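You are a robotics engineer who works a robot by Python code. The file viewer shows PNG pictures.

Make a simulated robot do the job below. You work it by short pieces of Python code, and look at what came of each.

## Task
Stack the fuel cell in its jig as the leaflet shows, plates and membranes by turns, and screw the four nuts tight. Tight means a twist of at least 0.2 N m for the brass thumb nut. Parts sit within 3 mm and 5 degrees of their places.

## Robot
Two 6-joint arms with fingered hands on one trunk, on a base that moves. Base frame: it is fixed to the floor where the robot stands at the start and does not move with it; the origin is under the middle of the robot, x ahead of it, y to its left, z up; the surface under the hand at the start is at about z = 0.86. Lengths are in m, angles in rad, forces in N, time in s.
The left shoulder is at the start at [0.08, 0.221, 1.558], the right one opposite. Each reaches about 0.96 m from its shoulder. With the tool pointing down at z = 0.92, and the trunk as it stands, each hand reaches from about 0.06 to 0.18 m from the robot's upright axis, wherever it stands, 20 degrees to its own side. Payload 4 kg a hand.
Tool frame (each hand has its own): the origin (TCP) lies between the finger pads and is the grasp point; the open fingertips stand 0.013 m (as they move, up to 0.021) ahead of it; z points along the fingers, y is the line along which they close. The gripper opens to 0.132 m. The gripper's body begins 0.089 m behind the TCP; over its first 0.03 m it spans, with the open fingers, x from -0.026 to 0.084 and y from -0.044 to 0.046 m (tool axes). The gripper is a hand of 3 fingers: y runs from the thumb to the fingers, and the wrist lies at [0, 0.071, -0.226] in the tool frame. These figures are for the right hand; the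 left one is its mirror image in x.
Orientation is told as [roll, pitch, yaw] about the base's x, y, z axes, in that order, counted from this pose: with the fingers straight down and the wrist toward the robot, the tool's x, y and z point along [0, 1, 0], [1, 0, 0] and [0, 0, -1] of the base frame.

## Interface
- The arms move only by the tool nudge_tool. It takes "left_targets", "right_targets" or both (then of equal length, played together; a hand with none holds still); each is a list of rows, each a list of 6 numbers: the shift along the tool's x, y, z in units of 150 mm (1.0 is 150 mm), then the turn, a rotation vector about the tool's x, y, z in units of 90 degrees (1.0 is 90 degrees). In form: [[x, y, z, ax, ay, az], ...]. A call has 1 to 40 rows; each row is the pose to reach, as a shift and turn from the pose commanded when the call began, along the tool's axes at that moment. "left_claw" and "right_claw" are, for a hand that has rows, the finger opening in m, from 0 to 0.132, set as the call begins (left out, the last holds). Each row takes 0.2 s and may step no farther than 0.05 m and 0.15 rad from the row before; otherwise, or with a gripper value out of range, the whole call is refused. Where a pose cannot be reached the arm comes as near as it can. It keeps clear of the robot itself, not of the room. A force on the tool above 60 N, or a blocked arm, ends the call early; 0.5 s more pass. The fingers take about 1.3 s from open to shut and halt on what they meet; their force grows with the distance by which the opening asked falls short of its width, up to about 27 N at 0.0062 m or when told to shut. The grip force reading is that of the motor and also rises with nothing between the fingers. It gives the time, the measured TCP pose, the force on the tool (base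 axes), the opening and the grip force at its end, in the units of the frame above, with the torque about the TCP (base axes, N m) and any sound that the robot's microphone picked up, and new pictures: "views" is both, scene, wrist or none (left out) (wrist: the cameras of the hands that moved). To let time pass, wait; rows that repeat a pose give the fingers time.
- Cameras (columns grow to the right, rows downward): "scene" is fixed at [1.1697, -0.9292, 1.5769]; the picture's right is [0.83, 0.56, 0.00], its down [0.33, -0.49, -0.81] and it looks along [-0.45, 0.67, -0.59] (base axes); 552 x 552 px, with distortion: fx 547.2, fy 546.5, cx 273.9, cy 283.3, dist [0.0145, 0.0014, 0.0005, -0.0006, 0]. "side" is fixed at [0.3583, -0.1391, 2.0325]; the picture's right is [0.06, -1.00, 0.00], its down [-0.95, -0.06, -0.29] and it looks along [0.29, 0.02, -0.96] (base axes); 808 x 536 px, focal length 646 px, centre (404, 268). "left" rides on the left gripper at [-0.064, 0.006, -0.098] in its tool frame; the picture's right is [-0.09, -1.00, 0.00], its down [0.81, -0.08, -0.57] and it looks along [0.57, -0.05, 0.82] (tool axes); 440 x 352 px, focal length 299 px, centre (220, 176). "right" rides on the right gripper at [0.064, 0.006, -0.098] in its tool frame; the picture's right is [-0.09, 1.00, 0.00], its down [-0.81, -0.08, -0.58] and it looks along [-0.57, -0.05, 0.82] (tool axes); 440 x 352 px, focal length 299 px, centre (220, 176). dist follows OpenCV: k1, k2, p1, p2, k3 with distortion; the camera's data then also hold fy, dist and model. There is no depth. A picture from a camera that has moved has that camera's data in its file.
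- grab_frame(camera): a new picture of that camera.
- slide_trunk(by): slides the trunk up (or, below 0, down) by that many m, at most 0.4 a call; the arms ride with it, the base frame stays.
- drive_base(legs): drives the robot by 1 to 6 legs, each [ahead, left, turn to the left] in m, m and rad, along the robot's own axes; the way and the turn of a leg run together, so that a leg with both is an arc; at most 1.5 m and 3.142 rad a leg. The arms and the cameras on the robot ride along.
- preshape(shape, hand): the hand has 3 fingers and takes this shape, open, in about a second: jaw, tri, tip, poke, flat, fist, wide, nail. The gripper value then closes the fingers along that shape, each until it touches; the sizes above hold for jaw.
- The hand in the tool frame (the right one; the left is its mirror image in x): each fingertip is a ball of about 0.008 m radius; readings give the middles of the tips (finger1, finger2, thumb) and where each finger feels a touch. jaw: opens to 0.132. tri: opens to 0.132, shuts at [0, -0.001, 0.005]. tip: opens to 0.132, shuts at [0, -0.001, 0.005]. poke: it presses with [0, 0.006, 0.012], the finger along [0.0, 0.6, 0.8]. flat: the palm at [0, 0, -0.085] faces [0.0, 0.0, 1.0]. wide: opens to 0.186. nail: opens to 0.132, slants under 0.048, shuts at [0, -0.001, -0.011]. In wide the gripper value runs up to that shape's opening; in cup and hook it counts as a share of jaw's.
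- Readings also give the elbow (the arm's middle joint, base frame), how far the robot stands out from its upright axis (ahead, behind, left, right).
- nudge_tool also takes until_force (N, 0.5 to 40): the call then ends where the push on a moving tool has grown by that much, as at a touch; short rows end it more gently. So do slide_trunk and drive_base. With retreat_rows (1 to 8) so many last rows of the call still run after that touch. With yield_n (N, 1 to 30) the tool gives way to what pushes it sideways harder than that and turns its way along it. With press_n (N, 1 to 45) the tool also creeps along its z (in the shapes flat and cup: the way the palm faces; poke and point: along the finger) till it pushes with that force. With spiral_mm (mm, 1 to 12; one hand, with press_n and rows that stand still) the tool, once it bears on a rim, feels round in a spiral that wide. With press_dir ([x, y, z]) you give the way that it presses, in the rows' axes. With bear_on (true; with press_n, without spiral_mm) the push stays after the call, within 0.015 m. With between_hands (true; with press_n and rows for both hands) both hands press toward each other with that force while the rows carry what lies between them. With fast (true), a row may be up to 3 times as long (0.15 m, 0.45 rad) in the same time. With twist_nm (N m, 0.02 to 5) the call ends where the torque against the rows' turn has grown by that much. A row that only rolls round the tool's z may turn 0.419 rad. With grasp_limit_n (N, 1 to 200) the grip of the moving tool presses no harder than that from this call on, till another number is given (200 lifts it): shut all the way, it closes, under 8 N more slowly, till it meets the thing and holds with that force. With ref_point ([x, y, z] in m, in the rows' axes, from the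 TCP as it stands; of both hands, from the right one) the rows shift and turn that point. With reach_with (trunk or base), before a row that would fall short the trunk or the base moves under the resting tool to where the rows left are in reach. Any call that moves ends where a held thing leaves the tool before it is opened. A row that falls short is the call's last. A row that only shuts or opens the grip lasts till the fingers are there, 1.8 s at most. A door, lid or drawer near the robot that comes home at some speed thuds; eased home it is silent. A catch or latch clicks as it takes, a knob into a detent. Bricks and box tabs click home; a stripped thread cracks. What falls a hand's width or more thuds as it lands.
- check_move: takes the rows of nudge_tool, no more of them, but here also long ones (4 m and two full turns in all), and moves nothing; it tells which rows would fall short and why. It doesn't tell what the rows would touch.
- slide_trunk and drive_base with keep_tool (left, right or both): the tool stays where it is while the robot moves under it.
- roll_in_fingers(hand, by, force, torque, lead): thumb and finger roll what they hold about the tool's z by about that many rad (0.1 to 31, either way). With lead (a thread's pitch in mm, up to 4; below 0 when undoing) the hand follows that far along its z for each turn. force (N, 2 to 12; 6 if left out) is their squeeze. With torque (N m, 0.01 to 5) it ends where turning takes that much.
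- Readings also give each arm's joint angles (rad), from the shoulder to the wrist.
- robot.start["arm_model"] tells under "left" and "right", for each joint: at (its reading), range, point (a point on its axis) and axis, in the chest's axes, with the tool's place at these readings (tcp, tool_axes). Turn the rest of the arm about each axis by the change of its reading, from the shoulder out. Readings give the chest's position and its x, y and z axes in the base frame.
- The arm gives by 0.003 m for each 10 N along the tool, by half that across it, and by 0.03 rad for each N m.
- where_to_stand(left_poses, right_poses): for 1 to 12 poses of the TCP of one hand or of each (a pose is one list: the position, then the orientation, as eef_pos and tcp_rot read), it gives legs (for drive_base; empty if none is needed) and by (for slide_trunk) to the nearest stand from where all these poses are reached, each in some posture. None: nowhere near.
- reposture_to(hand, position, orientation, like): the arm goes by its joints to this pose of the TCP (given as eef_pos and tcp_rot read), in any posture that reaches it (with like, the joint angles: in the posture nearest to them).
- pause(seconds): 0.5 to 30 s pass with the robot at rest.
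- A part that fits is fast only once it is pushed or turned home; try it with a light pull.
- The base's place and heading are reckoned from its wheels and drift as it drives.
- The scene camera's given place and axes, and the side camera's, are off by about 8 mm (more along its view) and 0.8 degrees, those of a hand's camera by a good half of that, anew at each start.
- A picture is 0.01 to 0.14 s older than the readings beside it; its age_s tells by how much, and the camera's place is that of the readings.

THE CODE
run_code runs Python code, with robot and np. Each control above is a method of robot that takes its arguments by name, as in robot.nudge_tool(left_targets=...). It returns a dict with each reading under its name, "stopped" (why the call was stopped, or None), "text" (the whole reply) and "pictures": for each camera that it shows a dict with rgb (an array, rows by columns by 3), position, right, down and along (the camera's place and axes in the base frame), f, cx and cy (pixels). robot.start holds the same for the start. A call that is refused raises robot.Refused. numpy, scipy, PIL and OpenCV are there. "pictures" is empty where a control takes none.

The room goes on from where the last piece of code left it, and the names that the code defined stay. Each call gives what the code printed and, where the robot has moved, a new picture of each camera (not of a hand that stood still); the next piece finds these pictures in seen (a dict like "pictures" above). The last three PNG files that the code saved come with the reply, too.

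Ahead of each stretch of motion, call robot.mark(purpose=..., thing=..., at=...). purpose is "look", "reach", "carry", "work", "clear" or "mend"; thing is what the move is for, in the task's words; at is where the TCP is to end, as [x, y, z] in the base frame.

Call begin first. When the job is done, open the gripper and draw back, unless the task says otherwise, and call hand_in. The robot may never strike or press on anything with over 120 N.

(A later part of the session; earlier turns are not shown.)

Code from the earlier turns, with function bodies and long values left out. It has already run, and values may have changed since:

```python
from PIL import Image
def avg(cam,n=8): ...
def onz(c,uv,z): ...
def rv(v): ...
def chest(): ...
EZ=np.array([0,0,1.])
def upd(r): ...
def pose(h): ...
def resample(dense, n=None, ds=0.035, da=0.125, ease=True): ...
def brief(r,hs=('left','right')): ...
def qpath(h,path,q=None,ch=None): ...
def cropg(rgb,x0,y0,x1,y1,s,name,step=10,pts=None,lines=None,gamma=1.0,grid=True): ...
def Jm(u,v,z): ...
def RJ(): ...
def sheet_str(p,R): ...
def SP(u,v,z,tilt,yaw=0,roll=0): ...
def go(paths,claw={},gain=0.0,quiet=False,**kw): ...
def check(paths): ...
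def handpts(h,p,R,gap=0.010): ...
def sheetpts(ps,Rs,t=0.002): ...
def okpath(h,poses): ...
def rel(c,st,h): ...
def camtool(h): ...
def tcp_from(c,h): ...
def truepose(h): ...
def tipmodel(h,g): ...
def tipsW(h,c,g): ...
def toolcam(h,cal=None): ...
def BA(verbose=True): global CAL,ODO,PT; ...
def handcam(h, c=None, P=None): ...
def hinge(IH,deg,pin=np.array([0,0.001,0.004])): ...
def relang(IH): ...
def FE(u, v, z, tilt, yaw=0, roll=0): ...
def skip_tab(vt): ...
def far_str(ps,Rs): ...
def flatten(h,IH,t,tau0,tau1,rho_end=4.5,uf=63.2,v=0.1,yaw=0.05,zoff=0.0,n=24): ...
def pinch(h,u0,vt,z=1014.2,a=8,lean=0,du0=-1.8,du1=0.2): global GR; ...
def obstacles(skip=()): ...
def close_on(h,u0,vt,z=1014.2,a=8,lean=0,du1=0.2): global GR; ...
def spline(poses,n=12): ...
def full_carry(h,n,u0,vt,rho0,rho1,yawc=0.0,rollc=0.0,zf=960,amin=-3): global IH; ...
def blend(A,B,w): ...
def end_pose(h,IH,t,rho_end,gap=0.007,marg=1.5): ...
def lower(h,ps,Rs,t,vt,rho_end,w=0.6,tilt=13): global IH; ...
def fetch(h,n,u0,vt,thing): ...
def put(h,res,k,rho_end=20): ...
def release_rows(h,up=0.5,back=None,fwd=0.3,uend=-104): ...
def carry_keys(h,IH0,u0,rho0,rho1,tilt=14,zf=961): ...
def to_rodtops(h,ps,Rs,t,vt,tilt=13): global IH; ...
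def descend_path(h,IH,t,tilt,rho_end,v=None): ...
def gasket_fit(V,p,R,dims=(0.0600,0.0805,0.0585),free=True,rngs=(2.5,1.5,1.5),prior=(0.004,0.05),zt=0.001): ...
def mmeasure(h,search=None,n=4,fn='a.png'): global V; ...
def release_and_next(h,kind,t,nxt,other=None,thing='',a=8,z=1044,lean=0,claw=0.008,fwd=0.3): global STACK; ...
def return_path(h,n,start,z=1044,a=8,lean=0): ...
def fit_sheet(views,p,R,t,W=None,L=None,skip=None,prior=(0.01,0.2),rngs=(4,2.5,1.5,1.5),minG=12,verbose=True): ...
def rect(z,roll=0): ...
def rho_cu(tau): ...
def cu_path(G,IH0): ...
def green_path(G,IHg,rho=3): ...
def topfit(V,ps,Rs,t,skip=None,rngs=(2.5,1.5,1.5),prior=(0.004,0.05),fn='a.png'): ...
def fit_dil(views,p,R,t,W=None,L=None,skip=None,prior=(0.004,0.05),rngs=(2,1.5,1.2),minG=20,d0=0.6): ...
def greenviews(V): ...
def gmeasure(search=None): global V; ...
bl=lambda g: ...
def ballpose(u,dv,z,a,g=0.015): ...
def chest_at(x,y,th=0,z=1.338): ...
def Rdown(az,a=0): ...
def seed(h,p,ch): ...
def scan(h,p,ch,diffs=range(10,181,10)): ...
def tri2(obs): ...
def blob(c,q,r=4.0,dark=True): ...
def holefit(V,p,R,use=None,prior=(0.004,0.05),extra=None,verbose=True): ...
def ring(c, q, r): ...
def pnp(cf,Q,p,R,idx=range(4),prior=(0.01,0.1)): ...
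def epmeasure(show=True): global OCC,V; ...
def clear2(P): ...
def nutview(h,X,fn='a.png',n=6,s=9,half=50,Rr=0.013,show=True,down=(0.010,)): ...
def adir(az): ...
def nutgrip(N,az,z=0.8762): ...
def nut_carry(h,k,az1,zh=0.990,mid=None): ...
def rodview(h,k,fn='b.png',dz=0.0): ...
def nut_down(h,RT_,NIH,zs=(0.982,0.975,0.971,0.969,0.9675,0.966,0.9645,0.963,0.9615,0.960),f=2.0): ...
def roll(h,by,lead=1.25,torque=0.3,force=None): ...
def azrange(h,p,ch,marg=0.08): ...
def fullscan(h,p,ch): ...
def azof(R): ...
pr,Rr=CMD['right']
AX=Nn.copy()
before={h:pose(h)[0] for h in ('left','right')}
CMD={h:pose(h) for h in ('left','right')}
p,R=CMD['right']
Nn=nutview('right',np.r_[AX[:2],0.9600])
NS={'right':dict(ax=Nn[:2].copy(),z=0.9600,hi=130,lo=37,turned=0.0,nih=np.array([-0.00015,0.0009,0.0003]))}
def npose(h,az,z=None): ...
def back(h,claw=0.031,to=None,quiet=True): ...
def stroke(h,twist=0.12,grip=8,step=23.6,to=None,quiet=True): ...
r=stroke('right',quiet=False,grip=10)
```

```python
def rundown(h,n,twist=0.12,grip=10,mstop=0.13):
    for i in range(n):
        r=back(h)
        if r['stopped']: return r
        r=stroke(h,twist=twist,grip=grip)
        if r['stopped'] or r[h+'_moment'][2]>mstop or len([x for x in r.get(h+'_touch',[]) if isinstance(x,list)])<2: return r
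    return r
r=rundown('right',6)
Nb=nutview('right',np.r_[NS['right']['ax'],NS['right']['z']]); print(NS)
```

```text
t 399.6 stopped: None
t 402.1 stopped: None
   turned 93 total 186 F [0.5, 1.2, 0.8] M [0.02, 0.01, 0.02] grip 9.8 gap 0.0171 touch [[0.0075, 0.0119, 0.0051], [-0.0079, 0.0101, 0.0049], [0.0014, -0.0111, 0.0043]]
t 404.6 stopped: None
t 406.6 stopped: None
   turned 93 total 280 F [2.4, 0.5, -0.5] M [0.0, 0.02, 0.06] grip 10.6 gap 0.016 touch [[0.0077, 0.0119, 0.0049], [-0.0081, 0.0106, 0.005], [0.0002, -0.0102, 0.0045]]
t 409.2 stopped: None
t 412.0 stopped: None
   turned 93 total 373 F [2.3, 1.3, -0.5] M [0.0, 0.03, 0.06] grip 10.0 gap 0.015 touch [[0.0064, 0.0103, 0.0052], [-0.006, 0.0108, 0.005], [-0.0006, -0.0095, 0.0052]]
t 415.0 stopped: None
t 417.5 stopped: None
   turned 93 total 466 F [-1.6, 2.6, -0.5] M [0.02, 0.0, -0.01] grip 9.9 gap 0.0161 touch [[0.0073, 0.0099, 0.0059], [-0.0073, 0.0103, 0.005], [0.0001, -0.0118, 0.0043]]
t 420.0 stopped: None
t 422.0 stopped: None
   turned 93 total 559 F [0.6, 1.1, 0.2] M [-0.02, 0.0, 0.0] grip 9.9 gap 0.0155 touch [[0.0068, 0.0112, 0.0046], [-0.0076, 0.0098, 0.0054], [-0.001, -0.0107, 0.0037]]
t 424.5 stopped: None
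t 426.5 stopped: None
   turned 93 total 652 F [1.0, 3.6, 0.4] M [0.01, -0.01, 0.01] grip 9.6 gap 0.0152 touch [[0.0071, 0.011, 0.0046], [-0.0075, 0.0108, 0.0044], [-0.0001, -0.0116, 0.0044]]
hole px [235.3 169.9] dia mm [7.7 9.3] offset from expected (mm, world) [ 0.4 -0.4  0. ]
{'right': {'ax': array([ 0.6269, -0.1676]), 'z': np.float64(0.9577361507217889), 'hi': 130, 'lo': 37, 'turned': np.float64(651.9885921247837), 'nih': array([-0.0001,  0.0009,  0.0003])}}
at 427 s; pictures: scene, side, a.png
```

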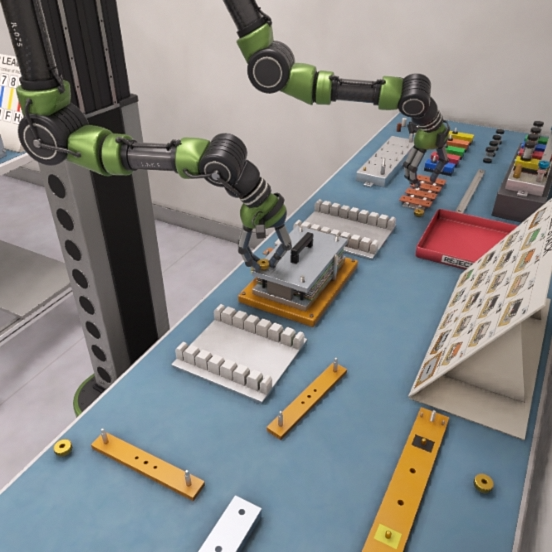

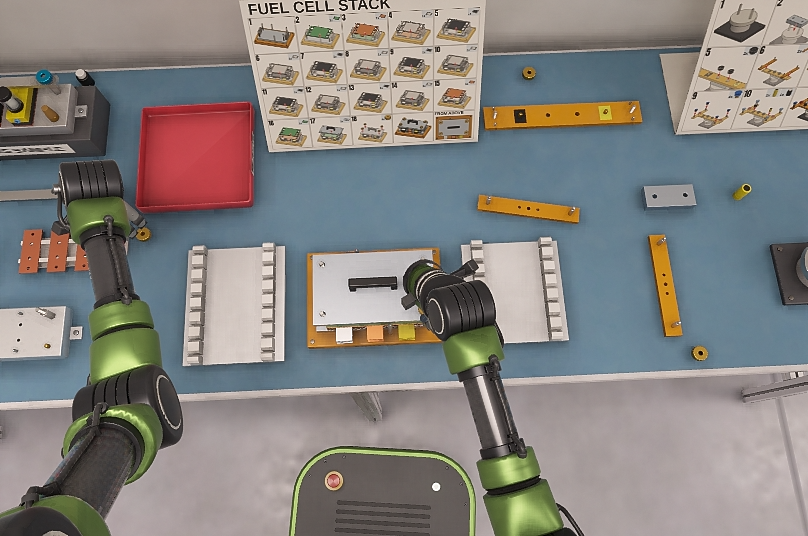

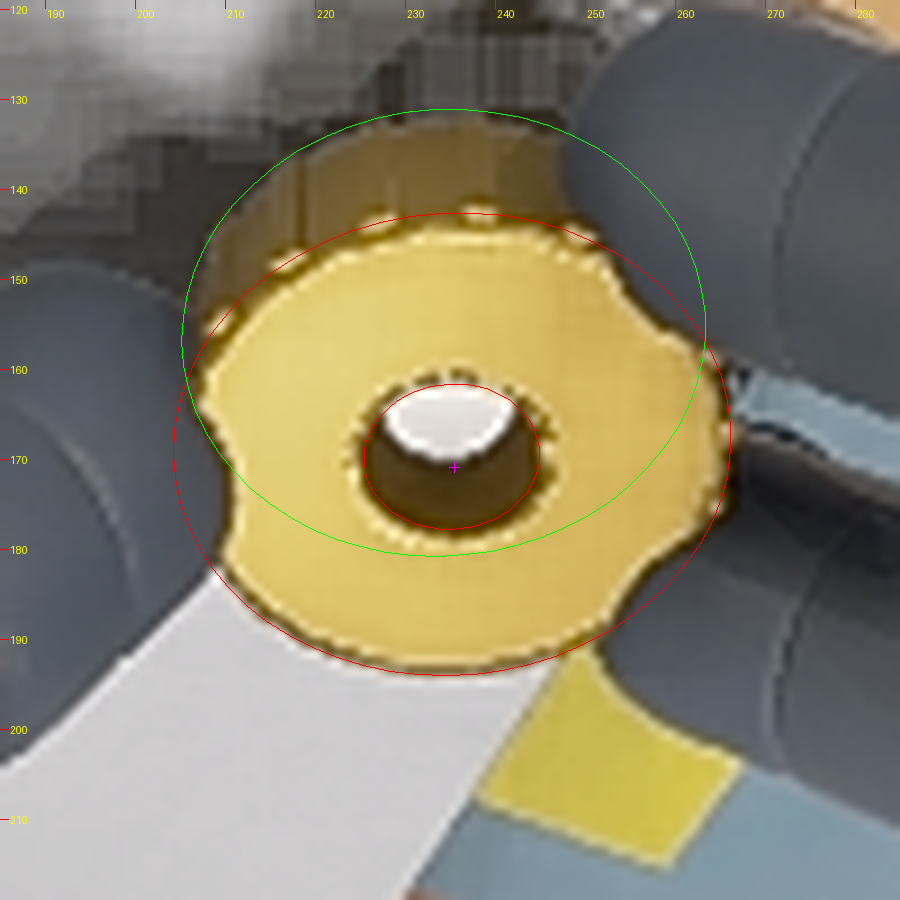

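```python
NS['right']['ax']=NS['right']['ax']+np.array([0.0001,0.0002]); NS['right']['z']-=0.0002
r=rundown('right',8)
Nb=nutview('right',np.r_[NS['right']['ax'],NS['right']['z']]); print(NS)
```

```text
t 429.0 stopped: None
t 431.5 stopped: None
   turned 93 total 745 F [1.0, 2.2, 0.6] M [-0.01, 0.01, 0.04] grip 9.9 gap 0.0142 touch [[0.0065, 0.0112, 0.0043], [-0.0078, 0.0103, 0.0046], [-0.0001, -0.011, 0.004]]
t 433.9 stopped: None
t 436.4 stopped: None
   turned 93 total 838 F [-0.5, 1.4, -0.4] M [0.0, 0.03, 0.01] grip 9.9 gap 0.0176 touch [[0.0073, 0.0099, 0.0055], [-0.0076, 0.0097, 0.0051], [-0.0004, -0.0112, 0.0025]]
t 438.9 stopped: None
t 440.9 stopped: None
   turned 93 total 931 F [1.1, 1.6, 0.1] M [-0.02, 0.03, 0.01] grip 10.7 gap 0.0159 touch [[0.007, 0.0112, 0.0046], [-0.0081, 0.0109, 0.0047], [0.0013, -0.0106, 0.0041]]
t 443.4 stopped: None
t 445.8 stopped: None
   turned 93 total 1024 F [-0.5, 2.0, -0.1] M [0.02, 0.04, 0.01] grip 10.1 gap 0.0175 touch [[0.0069, 0.0109, 0.0046], [-0.0067, 0.0103, 0.0049], [-0.0005, -0.0106, 0.0044]]
t 448.3 stopped: None
t 451.2 stopped: None
   turned 93 total 1117 F [2.2, 1.5, -0.5] M [0.01, -0.01, 0.0] grip 10.1 gap 0.0181 touch [[0.0069, 0.0105, 0.0043], [-0.007, 0.0099, 0.0051], [0.0001, -0.0107, 0.0029]]
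t 453.7 stopped: None
t 456.0 stopped: None
   turned 93 total 1210 F [-0.7, 5.4, -0.2] M [-0.02, 0.0, 0.07] grip 10.2 gap 0.0171 touch [[0.0075, 0.0117, 0.0053], [-0.0079, 0.009, 0.0042], [0.0009, -0.0112, 0.0035]]
t 459.4 stopped: None
t 461.4 stopped: None
   turned 93 total 1304 F [3.3, 4.7, 0.2] M [-0.02, 0.0, 0.06] grip 9.5 gap 0.0156 touch [[0.0071, 0.0129, 0.005], [-0.0079, 0.0097, 0.0051], [0.0013, -0.0114, 0.004]]
t 464.8 stopped: None
t 466.7 stopped: stopped in row 5 (right hand): the torque grew by the amount asked; the commanded pose is now the measured one
  right J [-46.3 -89.1 956.5] err [-3.3  3.   1.2] [-0.12  1.02 28.4 ] F [1.6, 2.7, 1.1] M [-0.05, -0.02, -0.13] gap 0.0171 grip 10.4 q [-0.25 -0.06  1.7   0.56 -1.22  2.17]
  | stopped in row 5 (right hand): the torque grew by the amount asked; the commanded pose is now the measured one
   turned 65 total 1368 F [1.6, 2.7, 1.1] M [-0.05, -0.02, -0.13] grip 10.4 gap 0.0171 touch [[0.0074, 0.0114, 0.0047], [-0.0074, 0.0095, 0.0044], [-0.0013, -0.0108, 0.0044]]
hole px [235.5 167.7] dia mm [7.8 9.2] offset from expected (mm, world) [-2.5  1.9  0. ]
{'right': {'ax': array([ 0.627 , -0.1674]), 'z': np.float64(0.9550492188590324), 'hi': 130, 'lo': 37, 'turned': np.float64(1368.2249685986535), 'nih': array([-0.0001,  0.0009,  0.0003])}}
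at 467 s; pictures: scene, right, side, a.png
```

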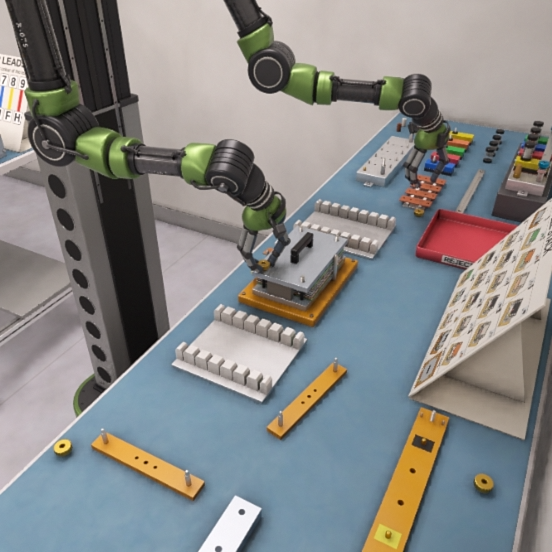

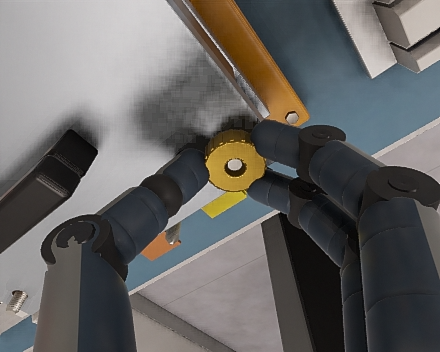

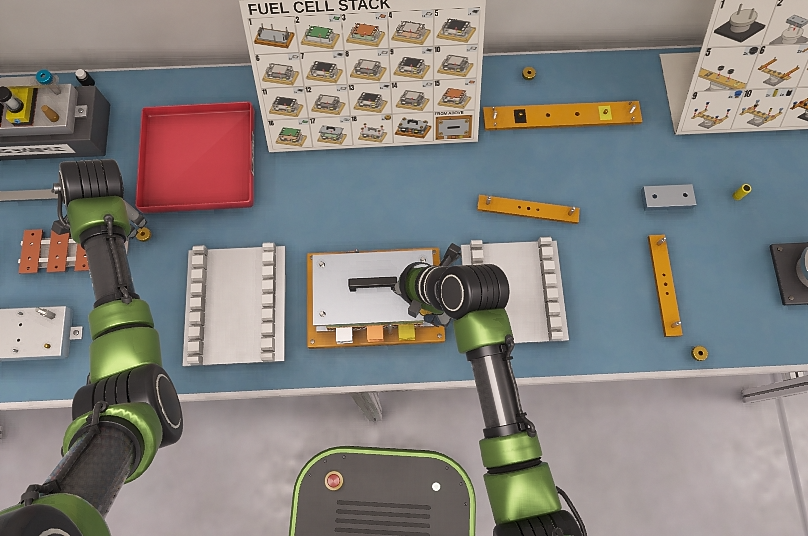

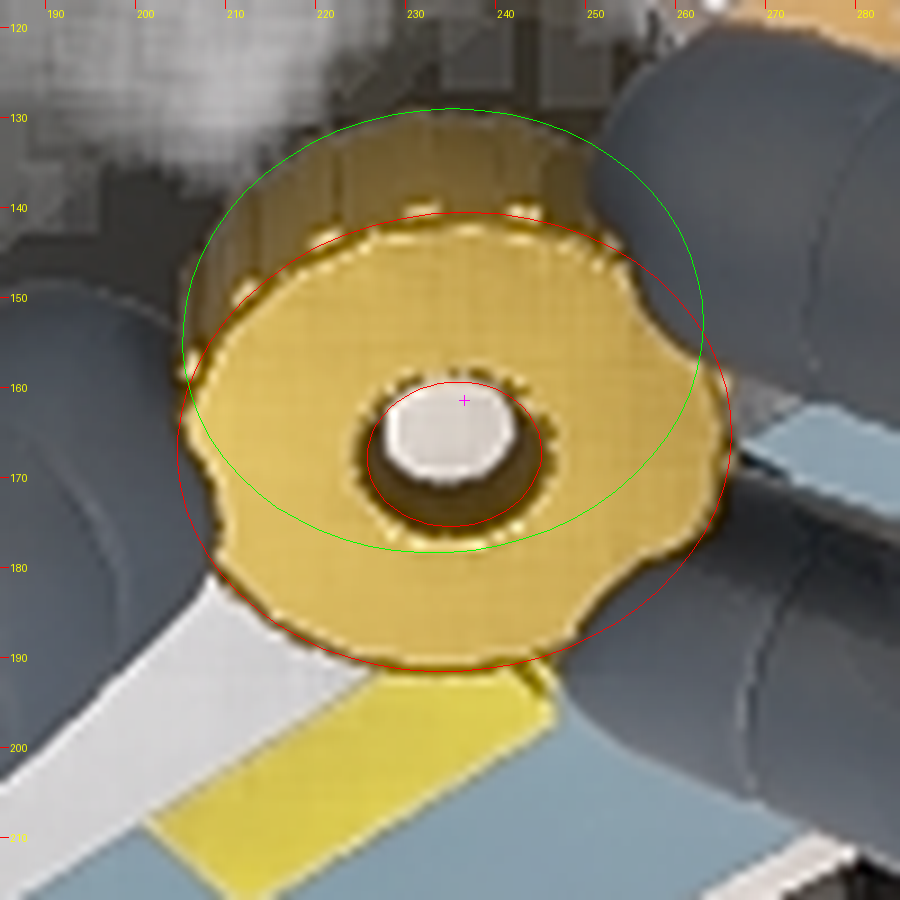

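```python
h='right'; s=NS[h]
# re-centre on the nut as the hand picture shows it
p,R=CMD[h]; cf=handcam(h); Pn=onz(cf,(235.3,167.7),p[2]-0.0010); print('nut in tool',R.T@(Pn-p)*1000,Pn)
s['ax']=(0.5*s['ax']+0.5*Pn[:2]); s['z']=0.9553
r=back(h,to=110,quiet=False)
Nb=nutview(h,np.r_[s['ax'],s['z']])
```

```text
nut in tool [1.0625 0.8981 1.001 ] [ 0.6249 -0.1656  0.9555]
t 468.8 stopped: None
  right J [-45.2 -91.6 955.9] err [-0.2 -1.1  0.3] [ 0.57 -0.14  2.39] F [0.8, -1.2, 1.2] M [-0.06, 0.0, -0.02] gap 0.0317 grip 0.0 q [-0.2   0.08  1.53  0.7  -1.71  1.45]
  | right_touch: [[0.0113, 0.0218, 0.0143], -, -]
hole px [235.3 172. ] dia mm [8.  9.2] offset from expected (mm, world) [-0.5 -0.1  0. ]
at 469 s; pictures: scene, right, side, a.png
```

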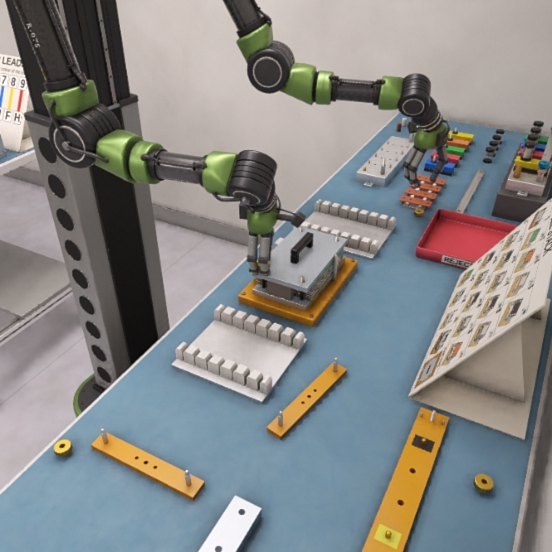

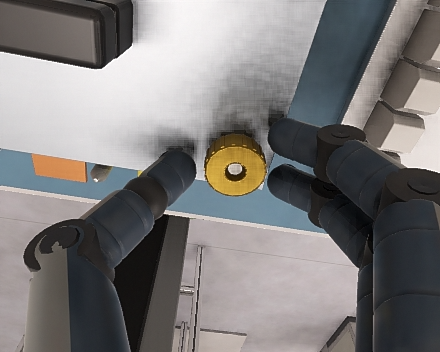

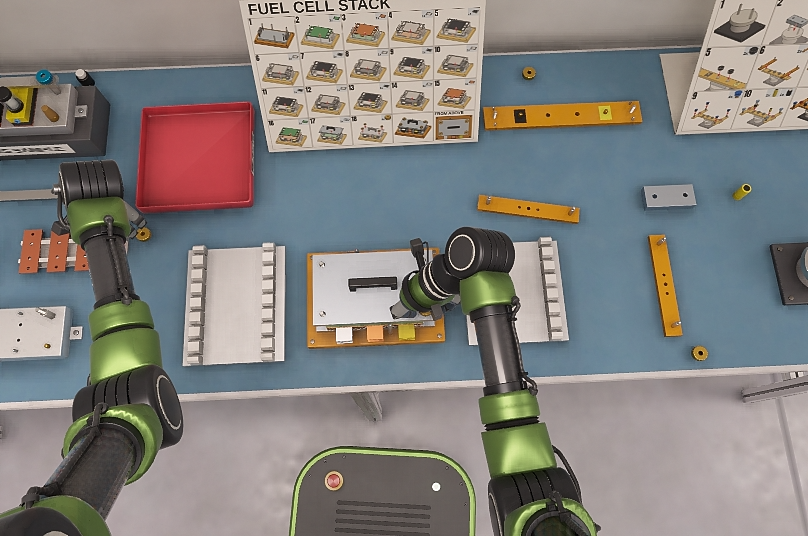

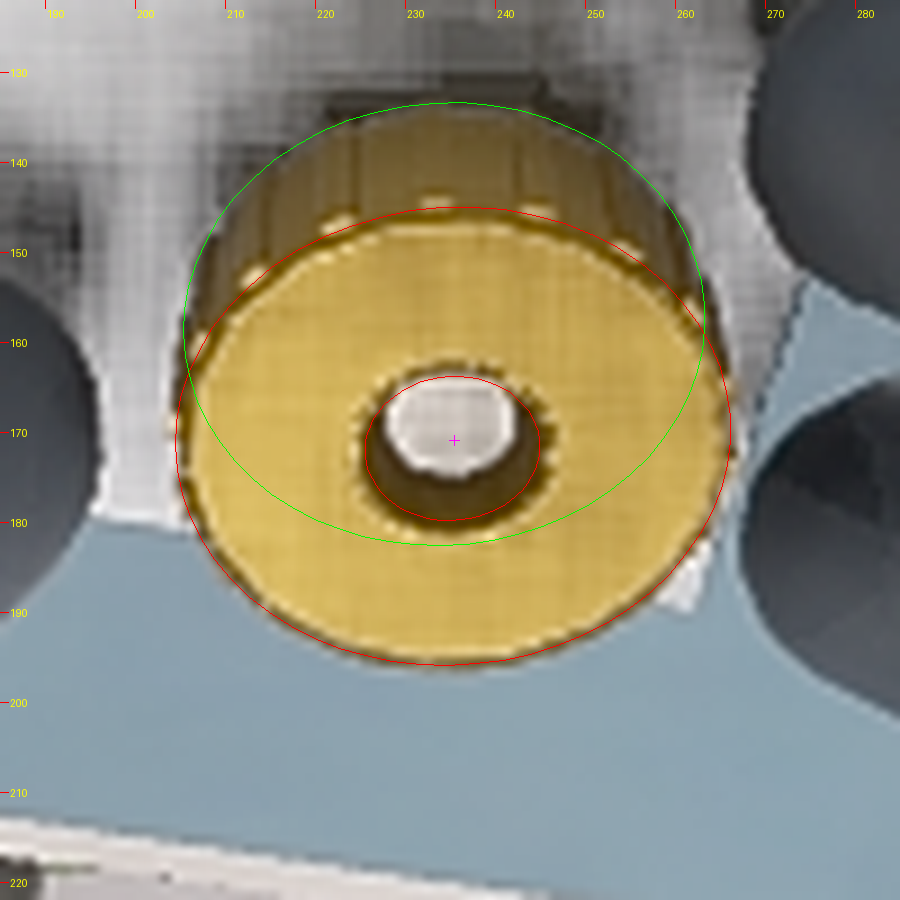

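```python
pm,Rm=pose(h); CMD[h]=(CMD[h][0],Rm)
Nb=nutview(h,np.r_[s['ax'],0.9553],show=False); s['ax']=Nb[:2].copy(); s['z']=0.9553; s['nih']=np.array([-0.00015,0.0009,0.0019])
def tighten(h,twist=0.3,grip=20,step=3.5,span=None,pre=True):
    s=NS[h]; a=azof(CMD[h][1]); to=s['lo'] if span is None else max(s['lo'],a-span); n=int(np.ceil((a-to)/step))
    if pre: r=go({h:[npose(h,a)]*2},claw={h:0.0},grasp_limit_n=grip,quiet=True); print('   gripped: F',r[h+'_ft_force'],'M',r[h+'_moment'],'grip',r[h+'_grip_force'],r.get(h+'_touch'))
    a1=azof(pose(h)[1])
    rows=[npose(h,x,s['z']-0.00125*(a-x)/360) for x in np.linspace(a,to,n+1)[1:]]
    r=go({h:rows},twist_nm=twist,quiet=True)
    d=a1-azof(pose(h)[1]); s['turned']+=d; s['z']-=0.00125*d/360
    print('   turned %.1f total %.0f'%(d,s['turned']),'F',r[h+'_ft_force'],'M',r[h+'_moment'],'grip',r[h+'_grip_force'],'gap',r[h+'_finger_gap'],'touch',r.get(h+'_touch'))
    return r
c0=avg(h,4)
r=tighten(h)
c1=avg(h,4)
Image.fromarray(np.hstack([np.array(cropg(c['rgb'],195,125,275,205,8,None,gamma=0.7)) for c in (c0,c1)])).save('a.png')
```

```text
hole px [235.3 172. ] dia mm [8.  9.2] offset from expected (mm, world) [-0.5 -0.1  0. ]
t 470.0 stopped: None
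   gripped: F [-0.8, 1.6, 0.0] M [-0.04, -0.02, -0.08] grip 19.9 [[0.0082, 0.0102, 0.0043], [-0.0074, 0.0109, 0.0049], [-0.0002, -0.0112, 0.0042]]
t 474.5 stopped: stopped in row 10 (right hand): the torque grew by the amount asked; the commanded pose is now the measured one
  right J [-43.7 -91.4 956.9] err [ 0.8 -0.3 -0. ] [-0.46  0.26 46.4 ] F [1.8, 1.2, -0.4] M [-0.01, -0.02, 0.21] gap 0.0179 grip 20.4 q [-0.22 -0.01  1.64  0.65 -1.4   1.87]
  | stopped in row 10 (right hand): the torque grew by the amount asked; the commanded pose is now the measured one
   turned 28.9 total 1397 F [1.8, 1.2, -0.4] M [-0.01, -0.02, 0.21] grip 20.4 gap 0.0179 touch [[0.0083, 0.0098, 0.0035], [-0.0086, 0.0112, 0.0043], [0.0013, -0.0107, 0.0027]]
at 475 s; pictures: scene, right, side, a.png
```

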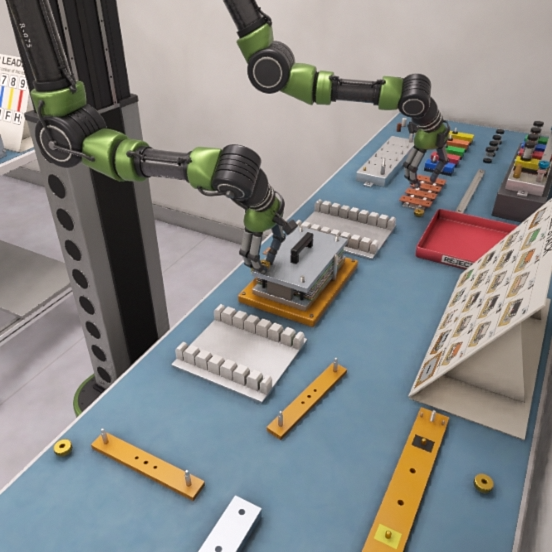

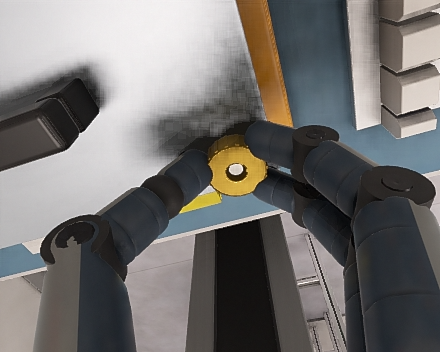

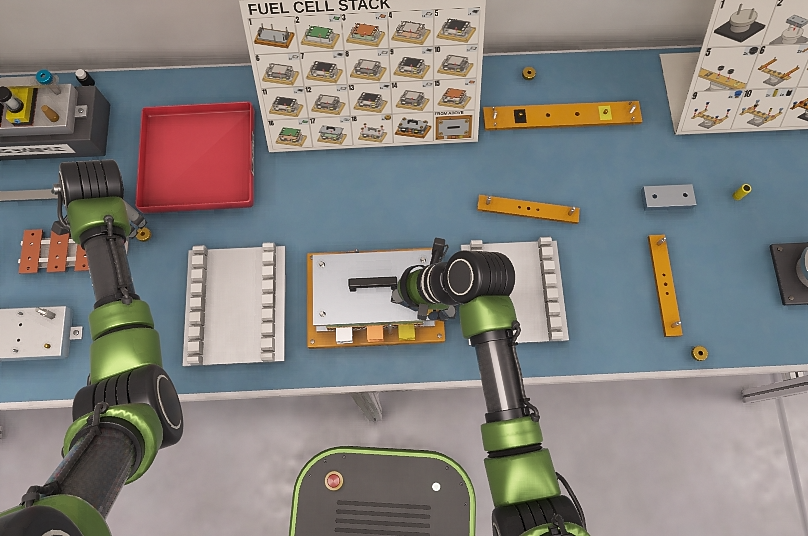

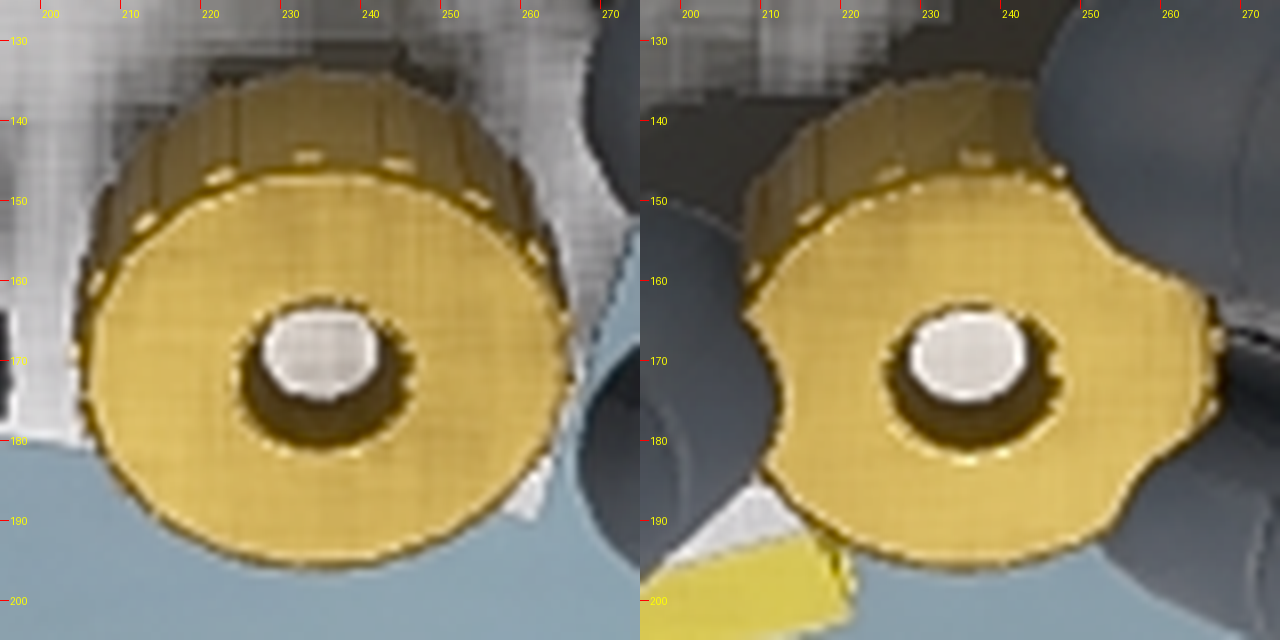

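```python
p,R=CMD[h]; a=azof(R)
rows=[(p,rv(-EZ*np.radians(x))@R) for x in np.arange(2.5,30,2.5)]
r=go({h:rows},twist_nm=0.12)
print('turned',a-azof(pose(h)[1]))
c2=avg(h,4)
Image.fromarray(np.hstack([np.array(cropg(c['rgb'],195,125,275,205,8,None,gamma=0.7)) for c in (c1,c2)])).save('a.png')
V=[(c,avg(c,6)) for c in ('side','scene')]
OCC={'side':np.array([(388,235),(520,235),(520,350),(388,350)],np.float32),'scene':np.array([(225,170),(296,170),(296,245),(280,275),(240,285),(225,260)],np.float32)}
a_,b_=fit_sheet(V,*SP(1,-0.9,941.7,0),0.0002,W=0.2134,L=0.127,rngs=(1.5,1.2),prior=(0.003,0.02)); print('top face',sheet_str(a_,b_)); OCC={}
```

```text
t 475.9 stopped: stopped in row 4 (right hand): the torque grew by the amount asked; the commanded pose is now the measured one
  right J [-42.  -90.2 955.2] err [ 1.7  1.2 -1.7] [ 0.   -0.   20.91] F [1.1, 0.1, -0.7] M [0.02, -0.03, 0.27] gap 0.0179 grip 19.9 q [-0.23 -0.03  1.66  0.62 -1.32  1.98]
  | right_touch: [[0.0068, 0.0115, 0.0035], [-0.0076, 0.0115, 0.005], [0.0011, -0.0111, 0.003]]
  | stopped in row 4 (right hand): the torque grew by the amount asked; the commanded pose is now the measured one
turned 6.58901464400445
   side [(0, 24, -0.19), (1, 25, -0.1), (2, 40, 0.05)]
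   scene [(1, 40, -0.04), (2, 33, -0.07), (3, 21, 0.03)]
top face centre [  1.1  -1.3 941.8] yaw 0.08 tilt 0.12 roll 0.08
at 476 s; pictures: scene, right, side, a.png
```

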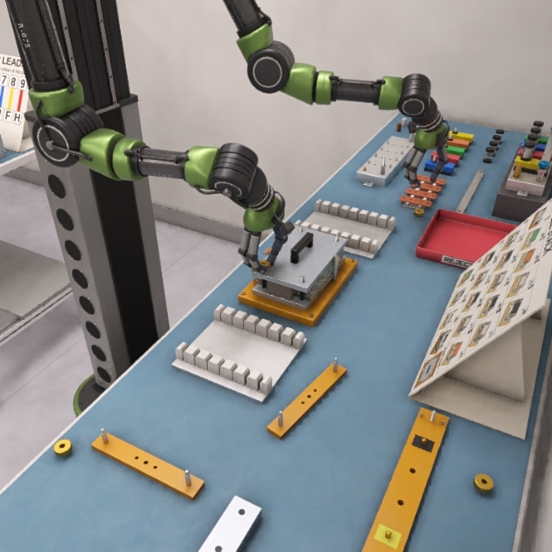

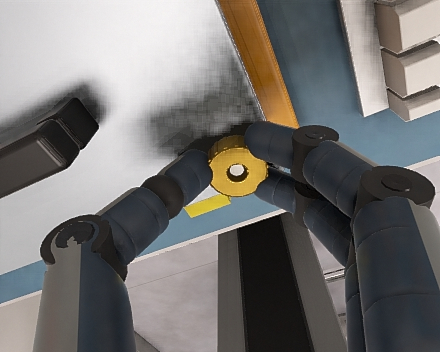

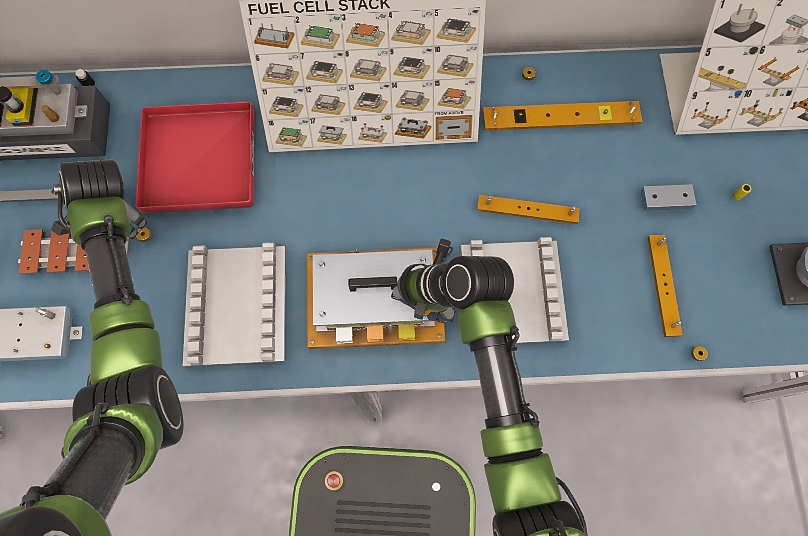

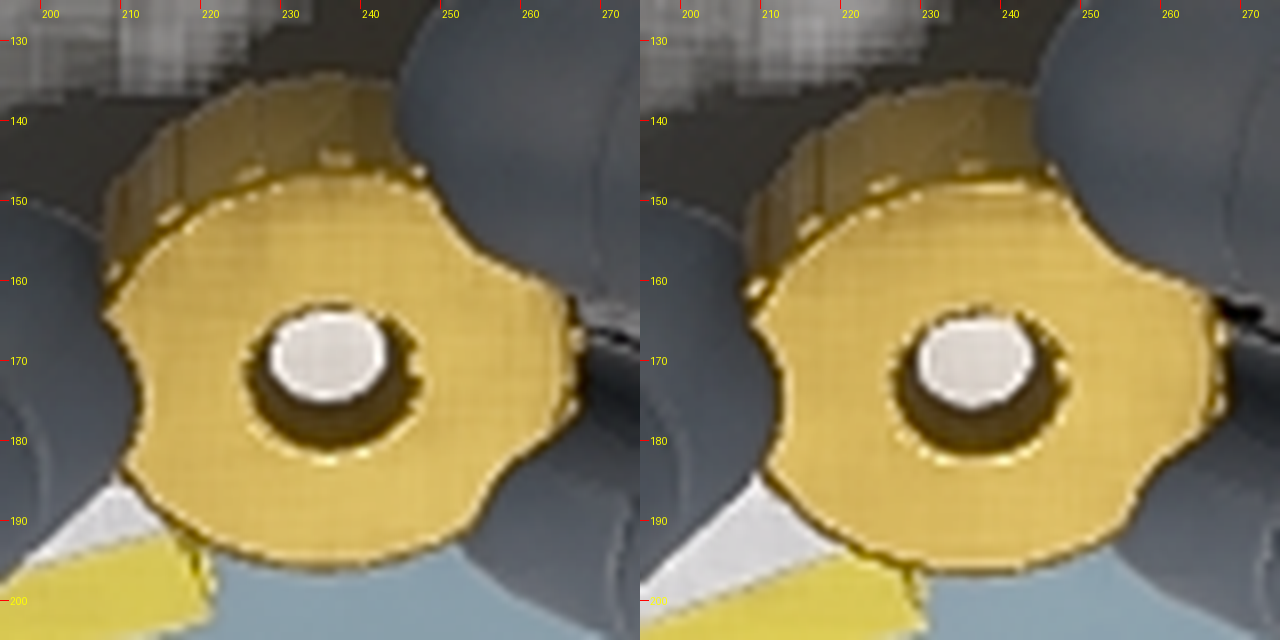

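```python
N2=np.array(PT['nut2']); N3=np.array(PT['nut3']); N4=np.array(PT['nut4'])
N2h=nutview('left',N2,show=False)
GL=nutgrip(N2h,50,0.8765)
lp=resample(spline([CMD['left'],(GL[0]+EZ*0.03,GL[1]),GL]),n=7)
p,R=CMD['right']; a=azof(R)
K=[(p,R),(p+EZ*0.025,R),(np.array([0.615,-0.26,1.0]),Rdown(60)),(np.array([0.598,-0.55,0.985]),Rdown(18)),(np.r_[N3[:2]+[0.001,0.003],0.935],Rdown(2)),(np.r_[N3[:2],0.915],Rdown(0))]
rp=[(p,R)]+resample(spline(K),ds=0.042,da=0.125)
lp=[CMD['left']]*(len(rp)-len(lp))+lp
print(qpath('left',lp)[-1].round(2),qpath('right',rp)[::4].round(2))
if check({'left':lp,'right':rp}):
    robot.mark(purpose="reach",thing="second brass thumb nut",at=list(map(float,GL[0])))
    r=go({'left':lp+[lp[-1]],'right':rp+[rp[-1]]},claw={'right':0.04})
    N2b=nutview('left',N2h); N3h=nutview('right',N3,fn='b.png')
```

```text
hole px [212.7  87.6] dia mm [8.3 8.4] offset from expected (mm, world) [ 0.9 -1.1  0. ]
[ 0.41  0.48  0.72 -0.52 -0.62 -2.34  0.  ] [[-0.23 -0.02  1.64  0.63 -1.32  1.97  0.  ]
 [-0.   -0.13  1.88  0.6  -1.39  2.09  0.  ]
 [ 0.43 -0.14  1.88  0.61 -1.4   2.07  0.  ]
 [ 0.77  0.02  1.67  0.6  -1.33  2.08  0.  ]
 [ 0.9   0.18  1.28  0.61 -1.07  2.05  0.  ]]
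every row is in reach
t 481.4 stopped: None
  left J [144.2 435.7 877.9] err [-1.2 -1.3  1.4] [-0.   -0.    0.28] F [-0.5, -0.4, 0.3] M [-0.01, -0.03, -0.02] gap 0.0396 grip 0.0 q [ 0.41  0.45  0.77 -0.5  -0.64 -2.36]
  right J [-140.3 -582.2  914.1] err [-8.8  0.1 -0.9] [-0.11  0.01 -0.38] F [-0.2, 0.5, 0.1] M [0.01, 0.02, 0.0] gap 0.0409 grip 0.1 q [ 0.92  0.15  1.32  0.61 -1.08  2.04]
hole px [212.  157.5] dia mm [7.2 8.4] offset from expected (mm, world) [0.6 1.7 0. ]
hole px [229.1 127.2] dia mm [ 8.5 13.2] offset from expected (mm, world) [ 0.7 -1.2  0. ]
at 481 s; pictures: scene, right, left, side, a.png, b.png
```

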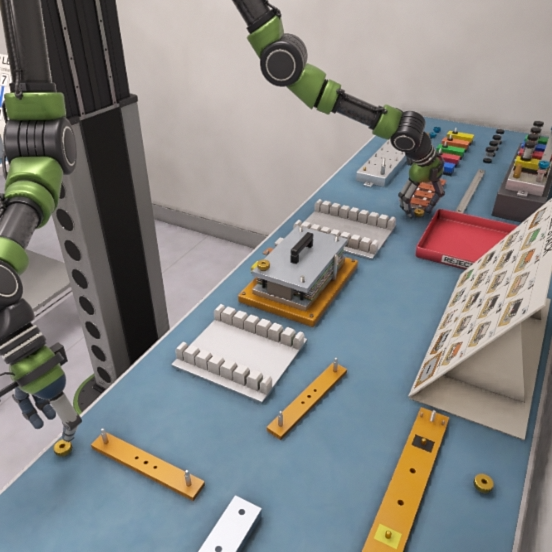

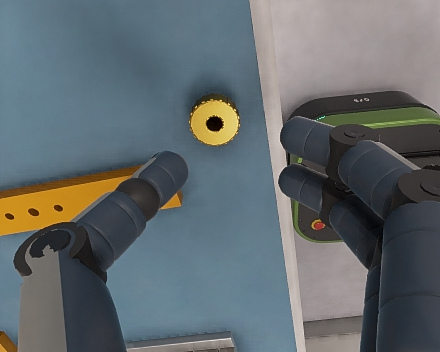

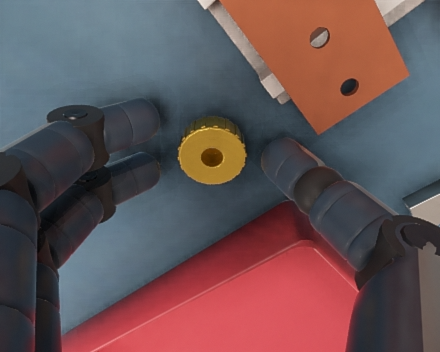

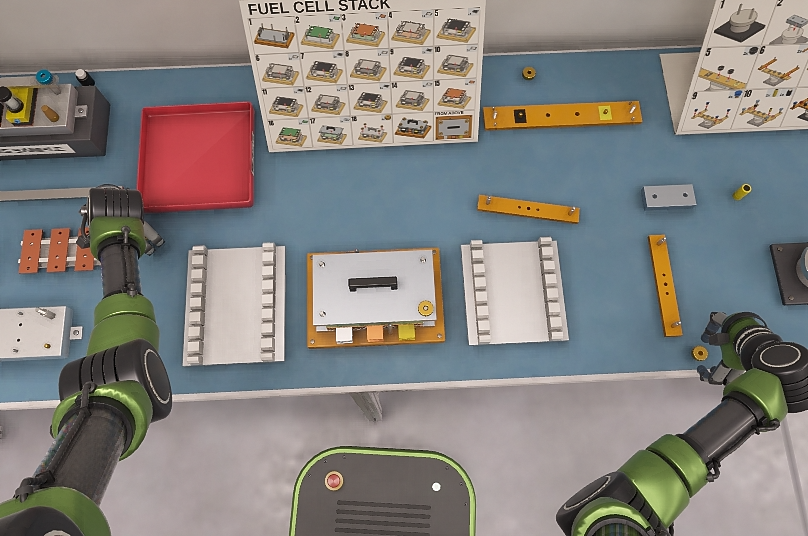

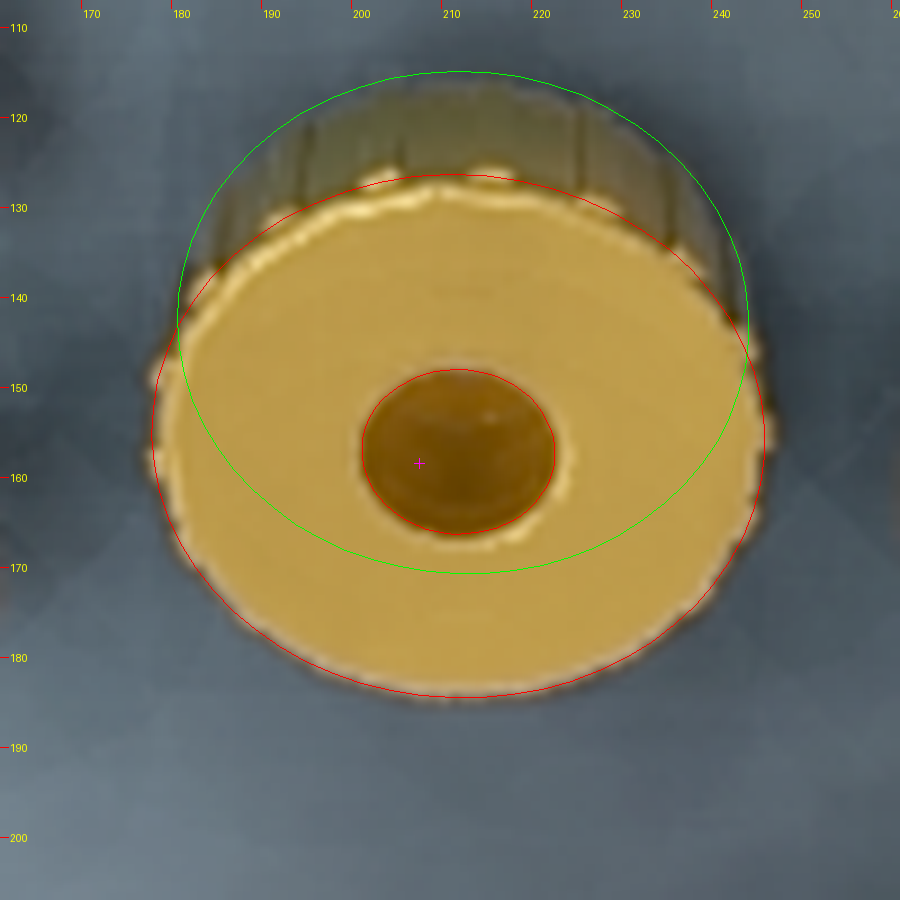

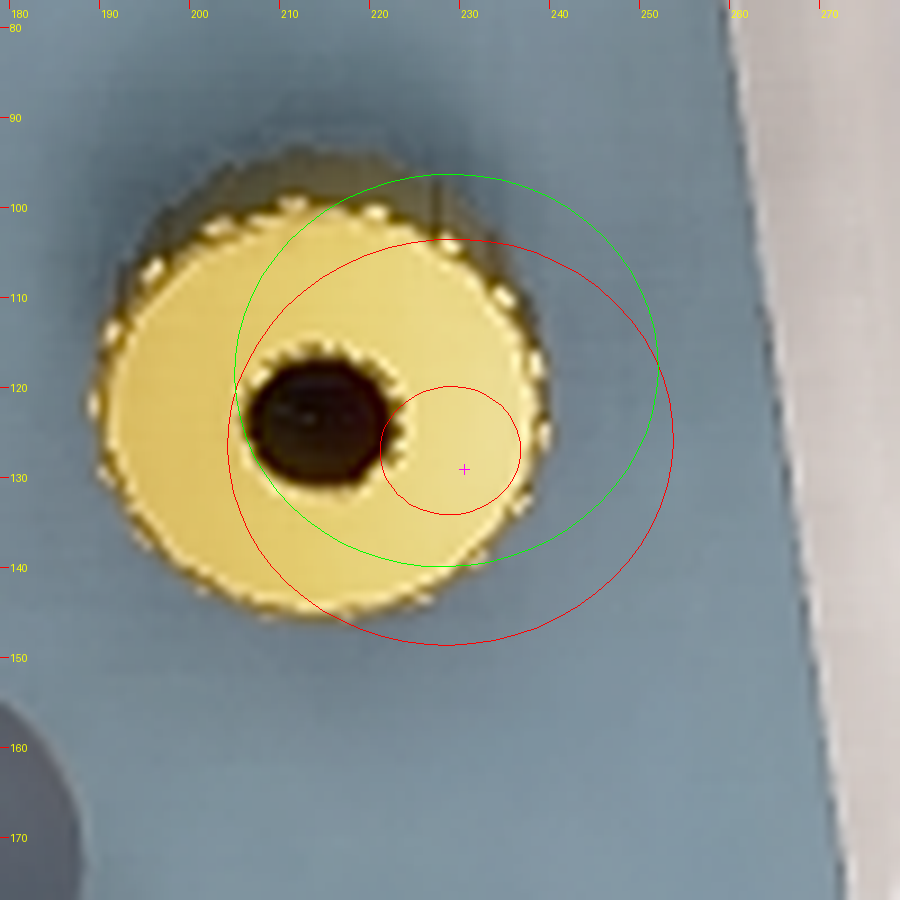

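```python
CMD['right']=pose('right')
GL=nutgrip(N2b,50,0.8761)
r=go({'left':[GL]*3},claw={'left':0.0},grasp_limit_n=10)
if len([x for x in r.get('left_touch',[]) if isinstance(x,list)])==3:
    path=nut_carry('left','FL',90); Q=qpath('left',path); print(Q[::3].round(2),Q[:,4].min(),min(clear2(handpts('left',*x,0.022)) for x in path))
    if check({'left':path}):
        robot.mark(purpose="carry",thing="second brass thumb nut",at=list(map(float,Jm(45,90,962))))
        r=go({'left':path+[path[-1]]})
        p,R=CMD['left']; Nn=nutview('left',p+R@np.array([0,0.0012,0.0004])); NIHL=R.T@(Nn-p); print('nut top in tool',NIHL*1000)
        c,cf=rodview('left','FL')
```

```text
t 482.6 stopped: None
  left J [145.9 438.2 877.8] err [-0.2 -0.3  1.7] [0.   0.   0.28] F [-1.8, -1.2, 1.0] M [-0.03, -0.03, 0.02] gap 0.0166 grip 7.0 q [ 0.41  0.46  0.75 -0.51 -0.63 -2.35]
  | left_touch: [[-0.008, 0.0106, 0.006], [0.0092, 0.0125, 0.0062], [0.0027, -0.0104, 0.005]]
[[ 0.41  0.48  0.72 -0.51 -0.62 -2.36  0.  ]
 [ 0.33  0.33  1.18 -0.47 -0.96 -2.36  0.  ]
 [ 0.12  0.23  1.46 -0.6  -1.32 -2.08  0.  ]
 [-0.13  0.21  1.52 -0.7  -1.64 -1.75  0.  ]
 [-0.34  0.27  1.41 -0.69 -1.87 -1.38  0.  ]] -1.8655998235263114 (30.1, 'handle')
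every row is in reach
t 486.7 stopped: None
  left J [ 46.9  91.4 994.3] err [1.7 0.2 4.3] [-0.13 -0.1  -0.01] F [-1.0, -0.9, -1.4] M [0.0, 0.01, -0.05] gap 0.0167 grip 10.3 q [-0.36  0.26  1.4  -0.68 -1.87 -1.35]
  | left_touch: [[-0.0087, 0.0093, 0.0046], [0.0104, 0.0128, 0.0051], [0.0023, -0.0093, 0.0043]]
hole px [204.9 161. ] dia mm [6.9 8.4] offset from expected (mm, world) [ 0.9 -1.   0. ]
nut top in tool [0.9497 2.1698 0.4   ]
rod expected px [210.26 118.2 ]
at 487 s; pictures: scene, left, side, a.png, b.png
```

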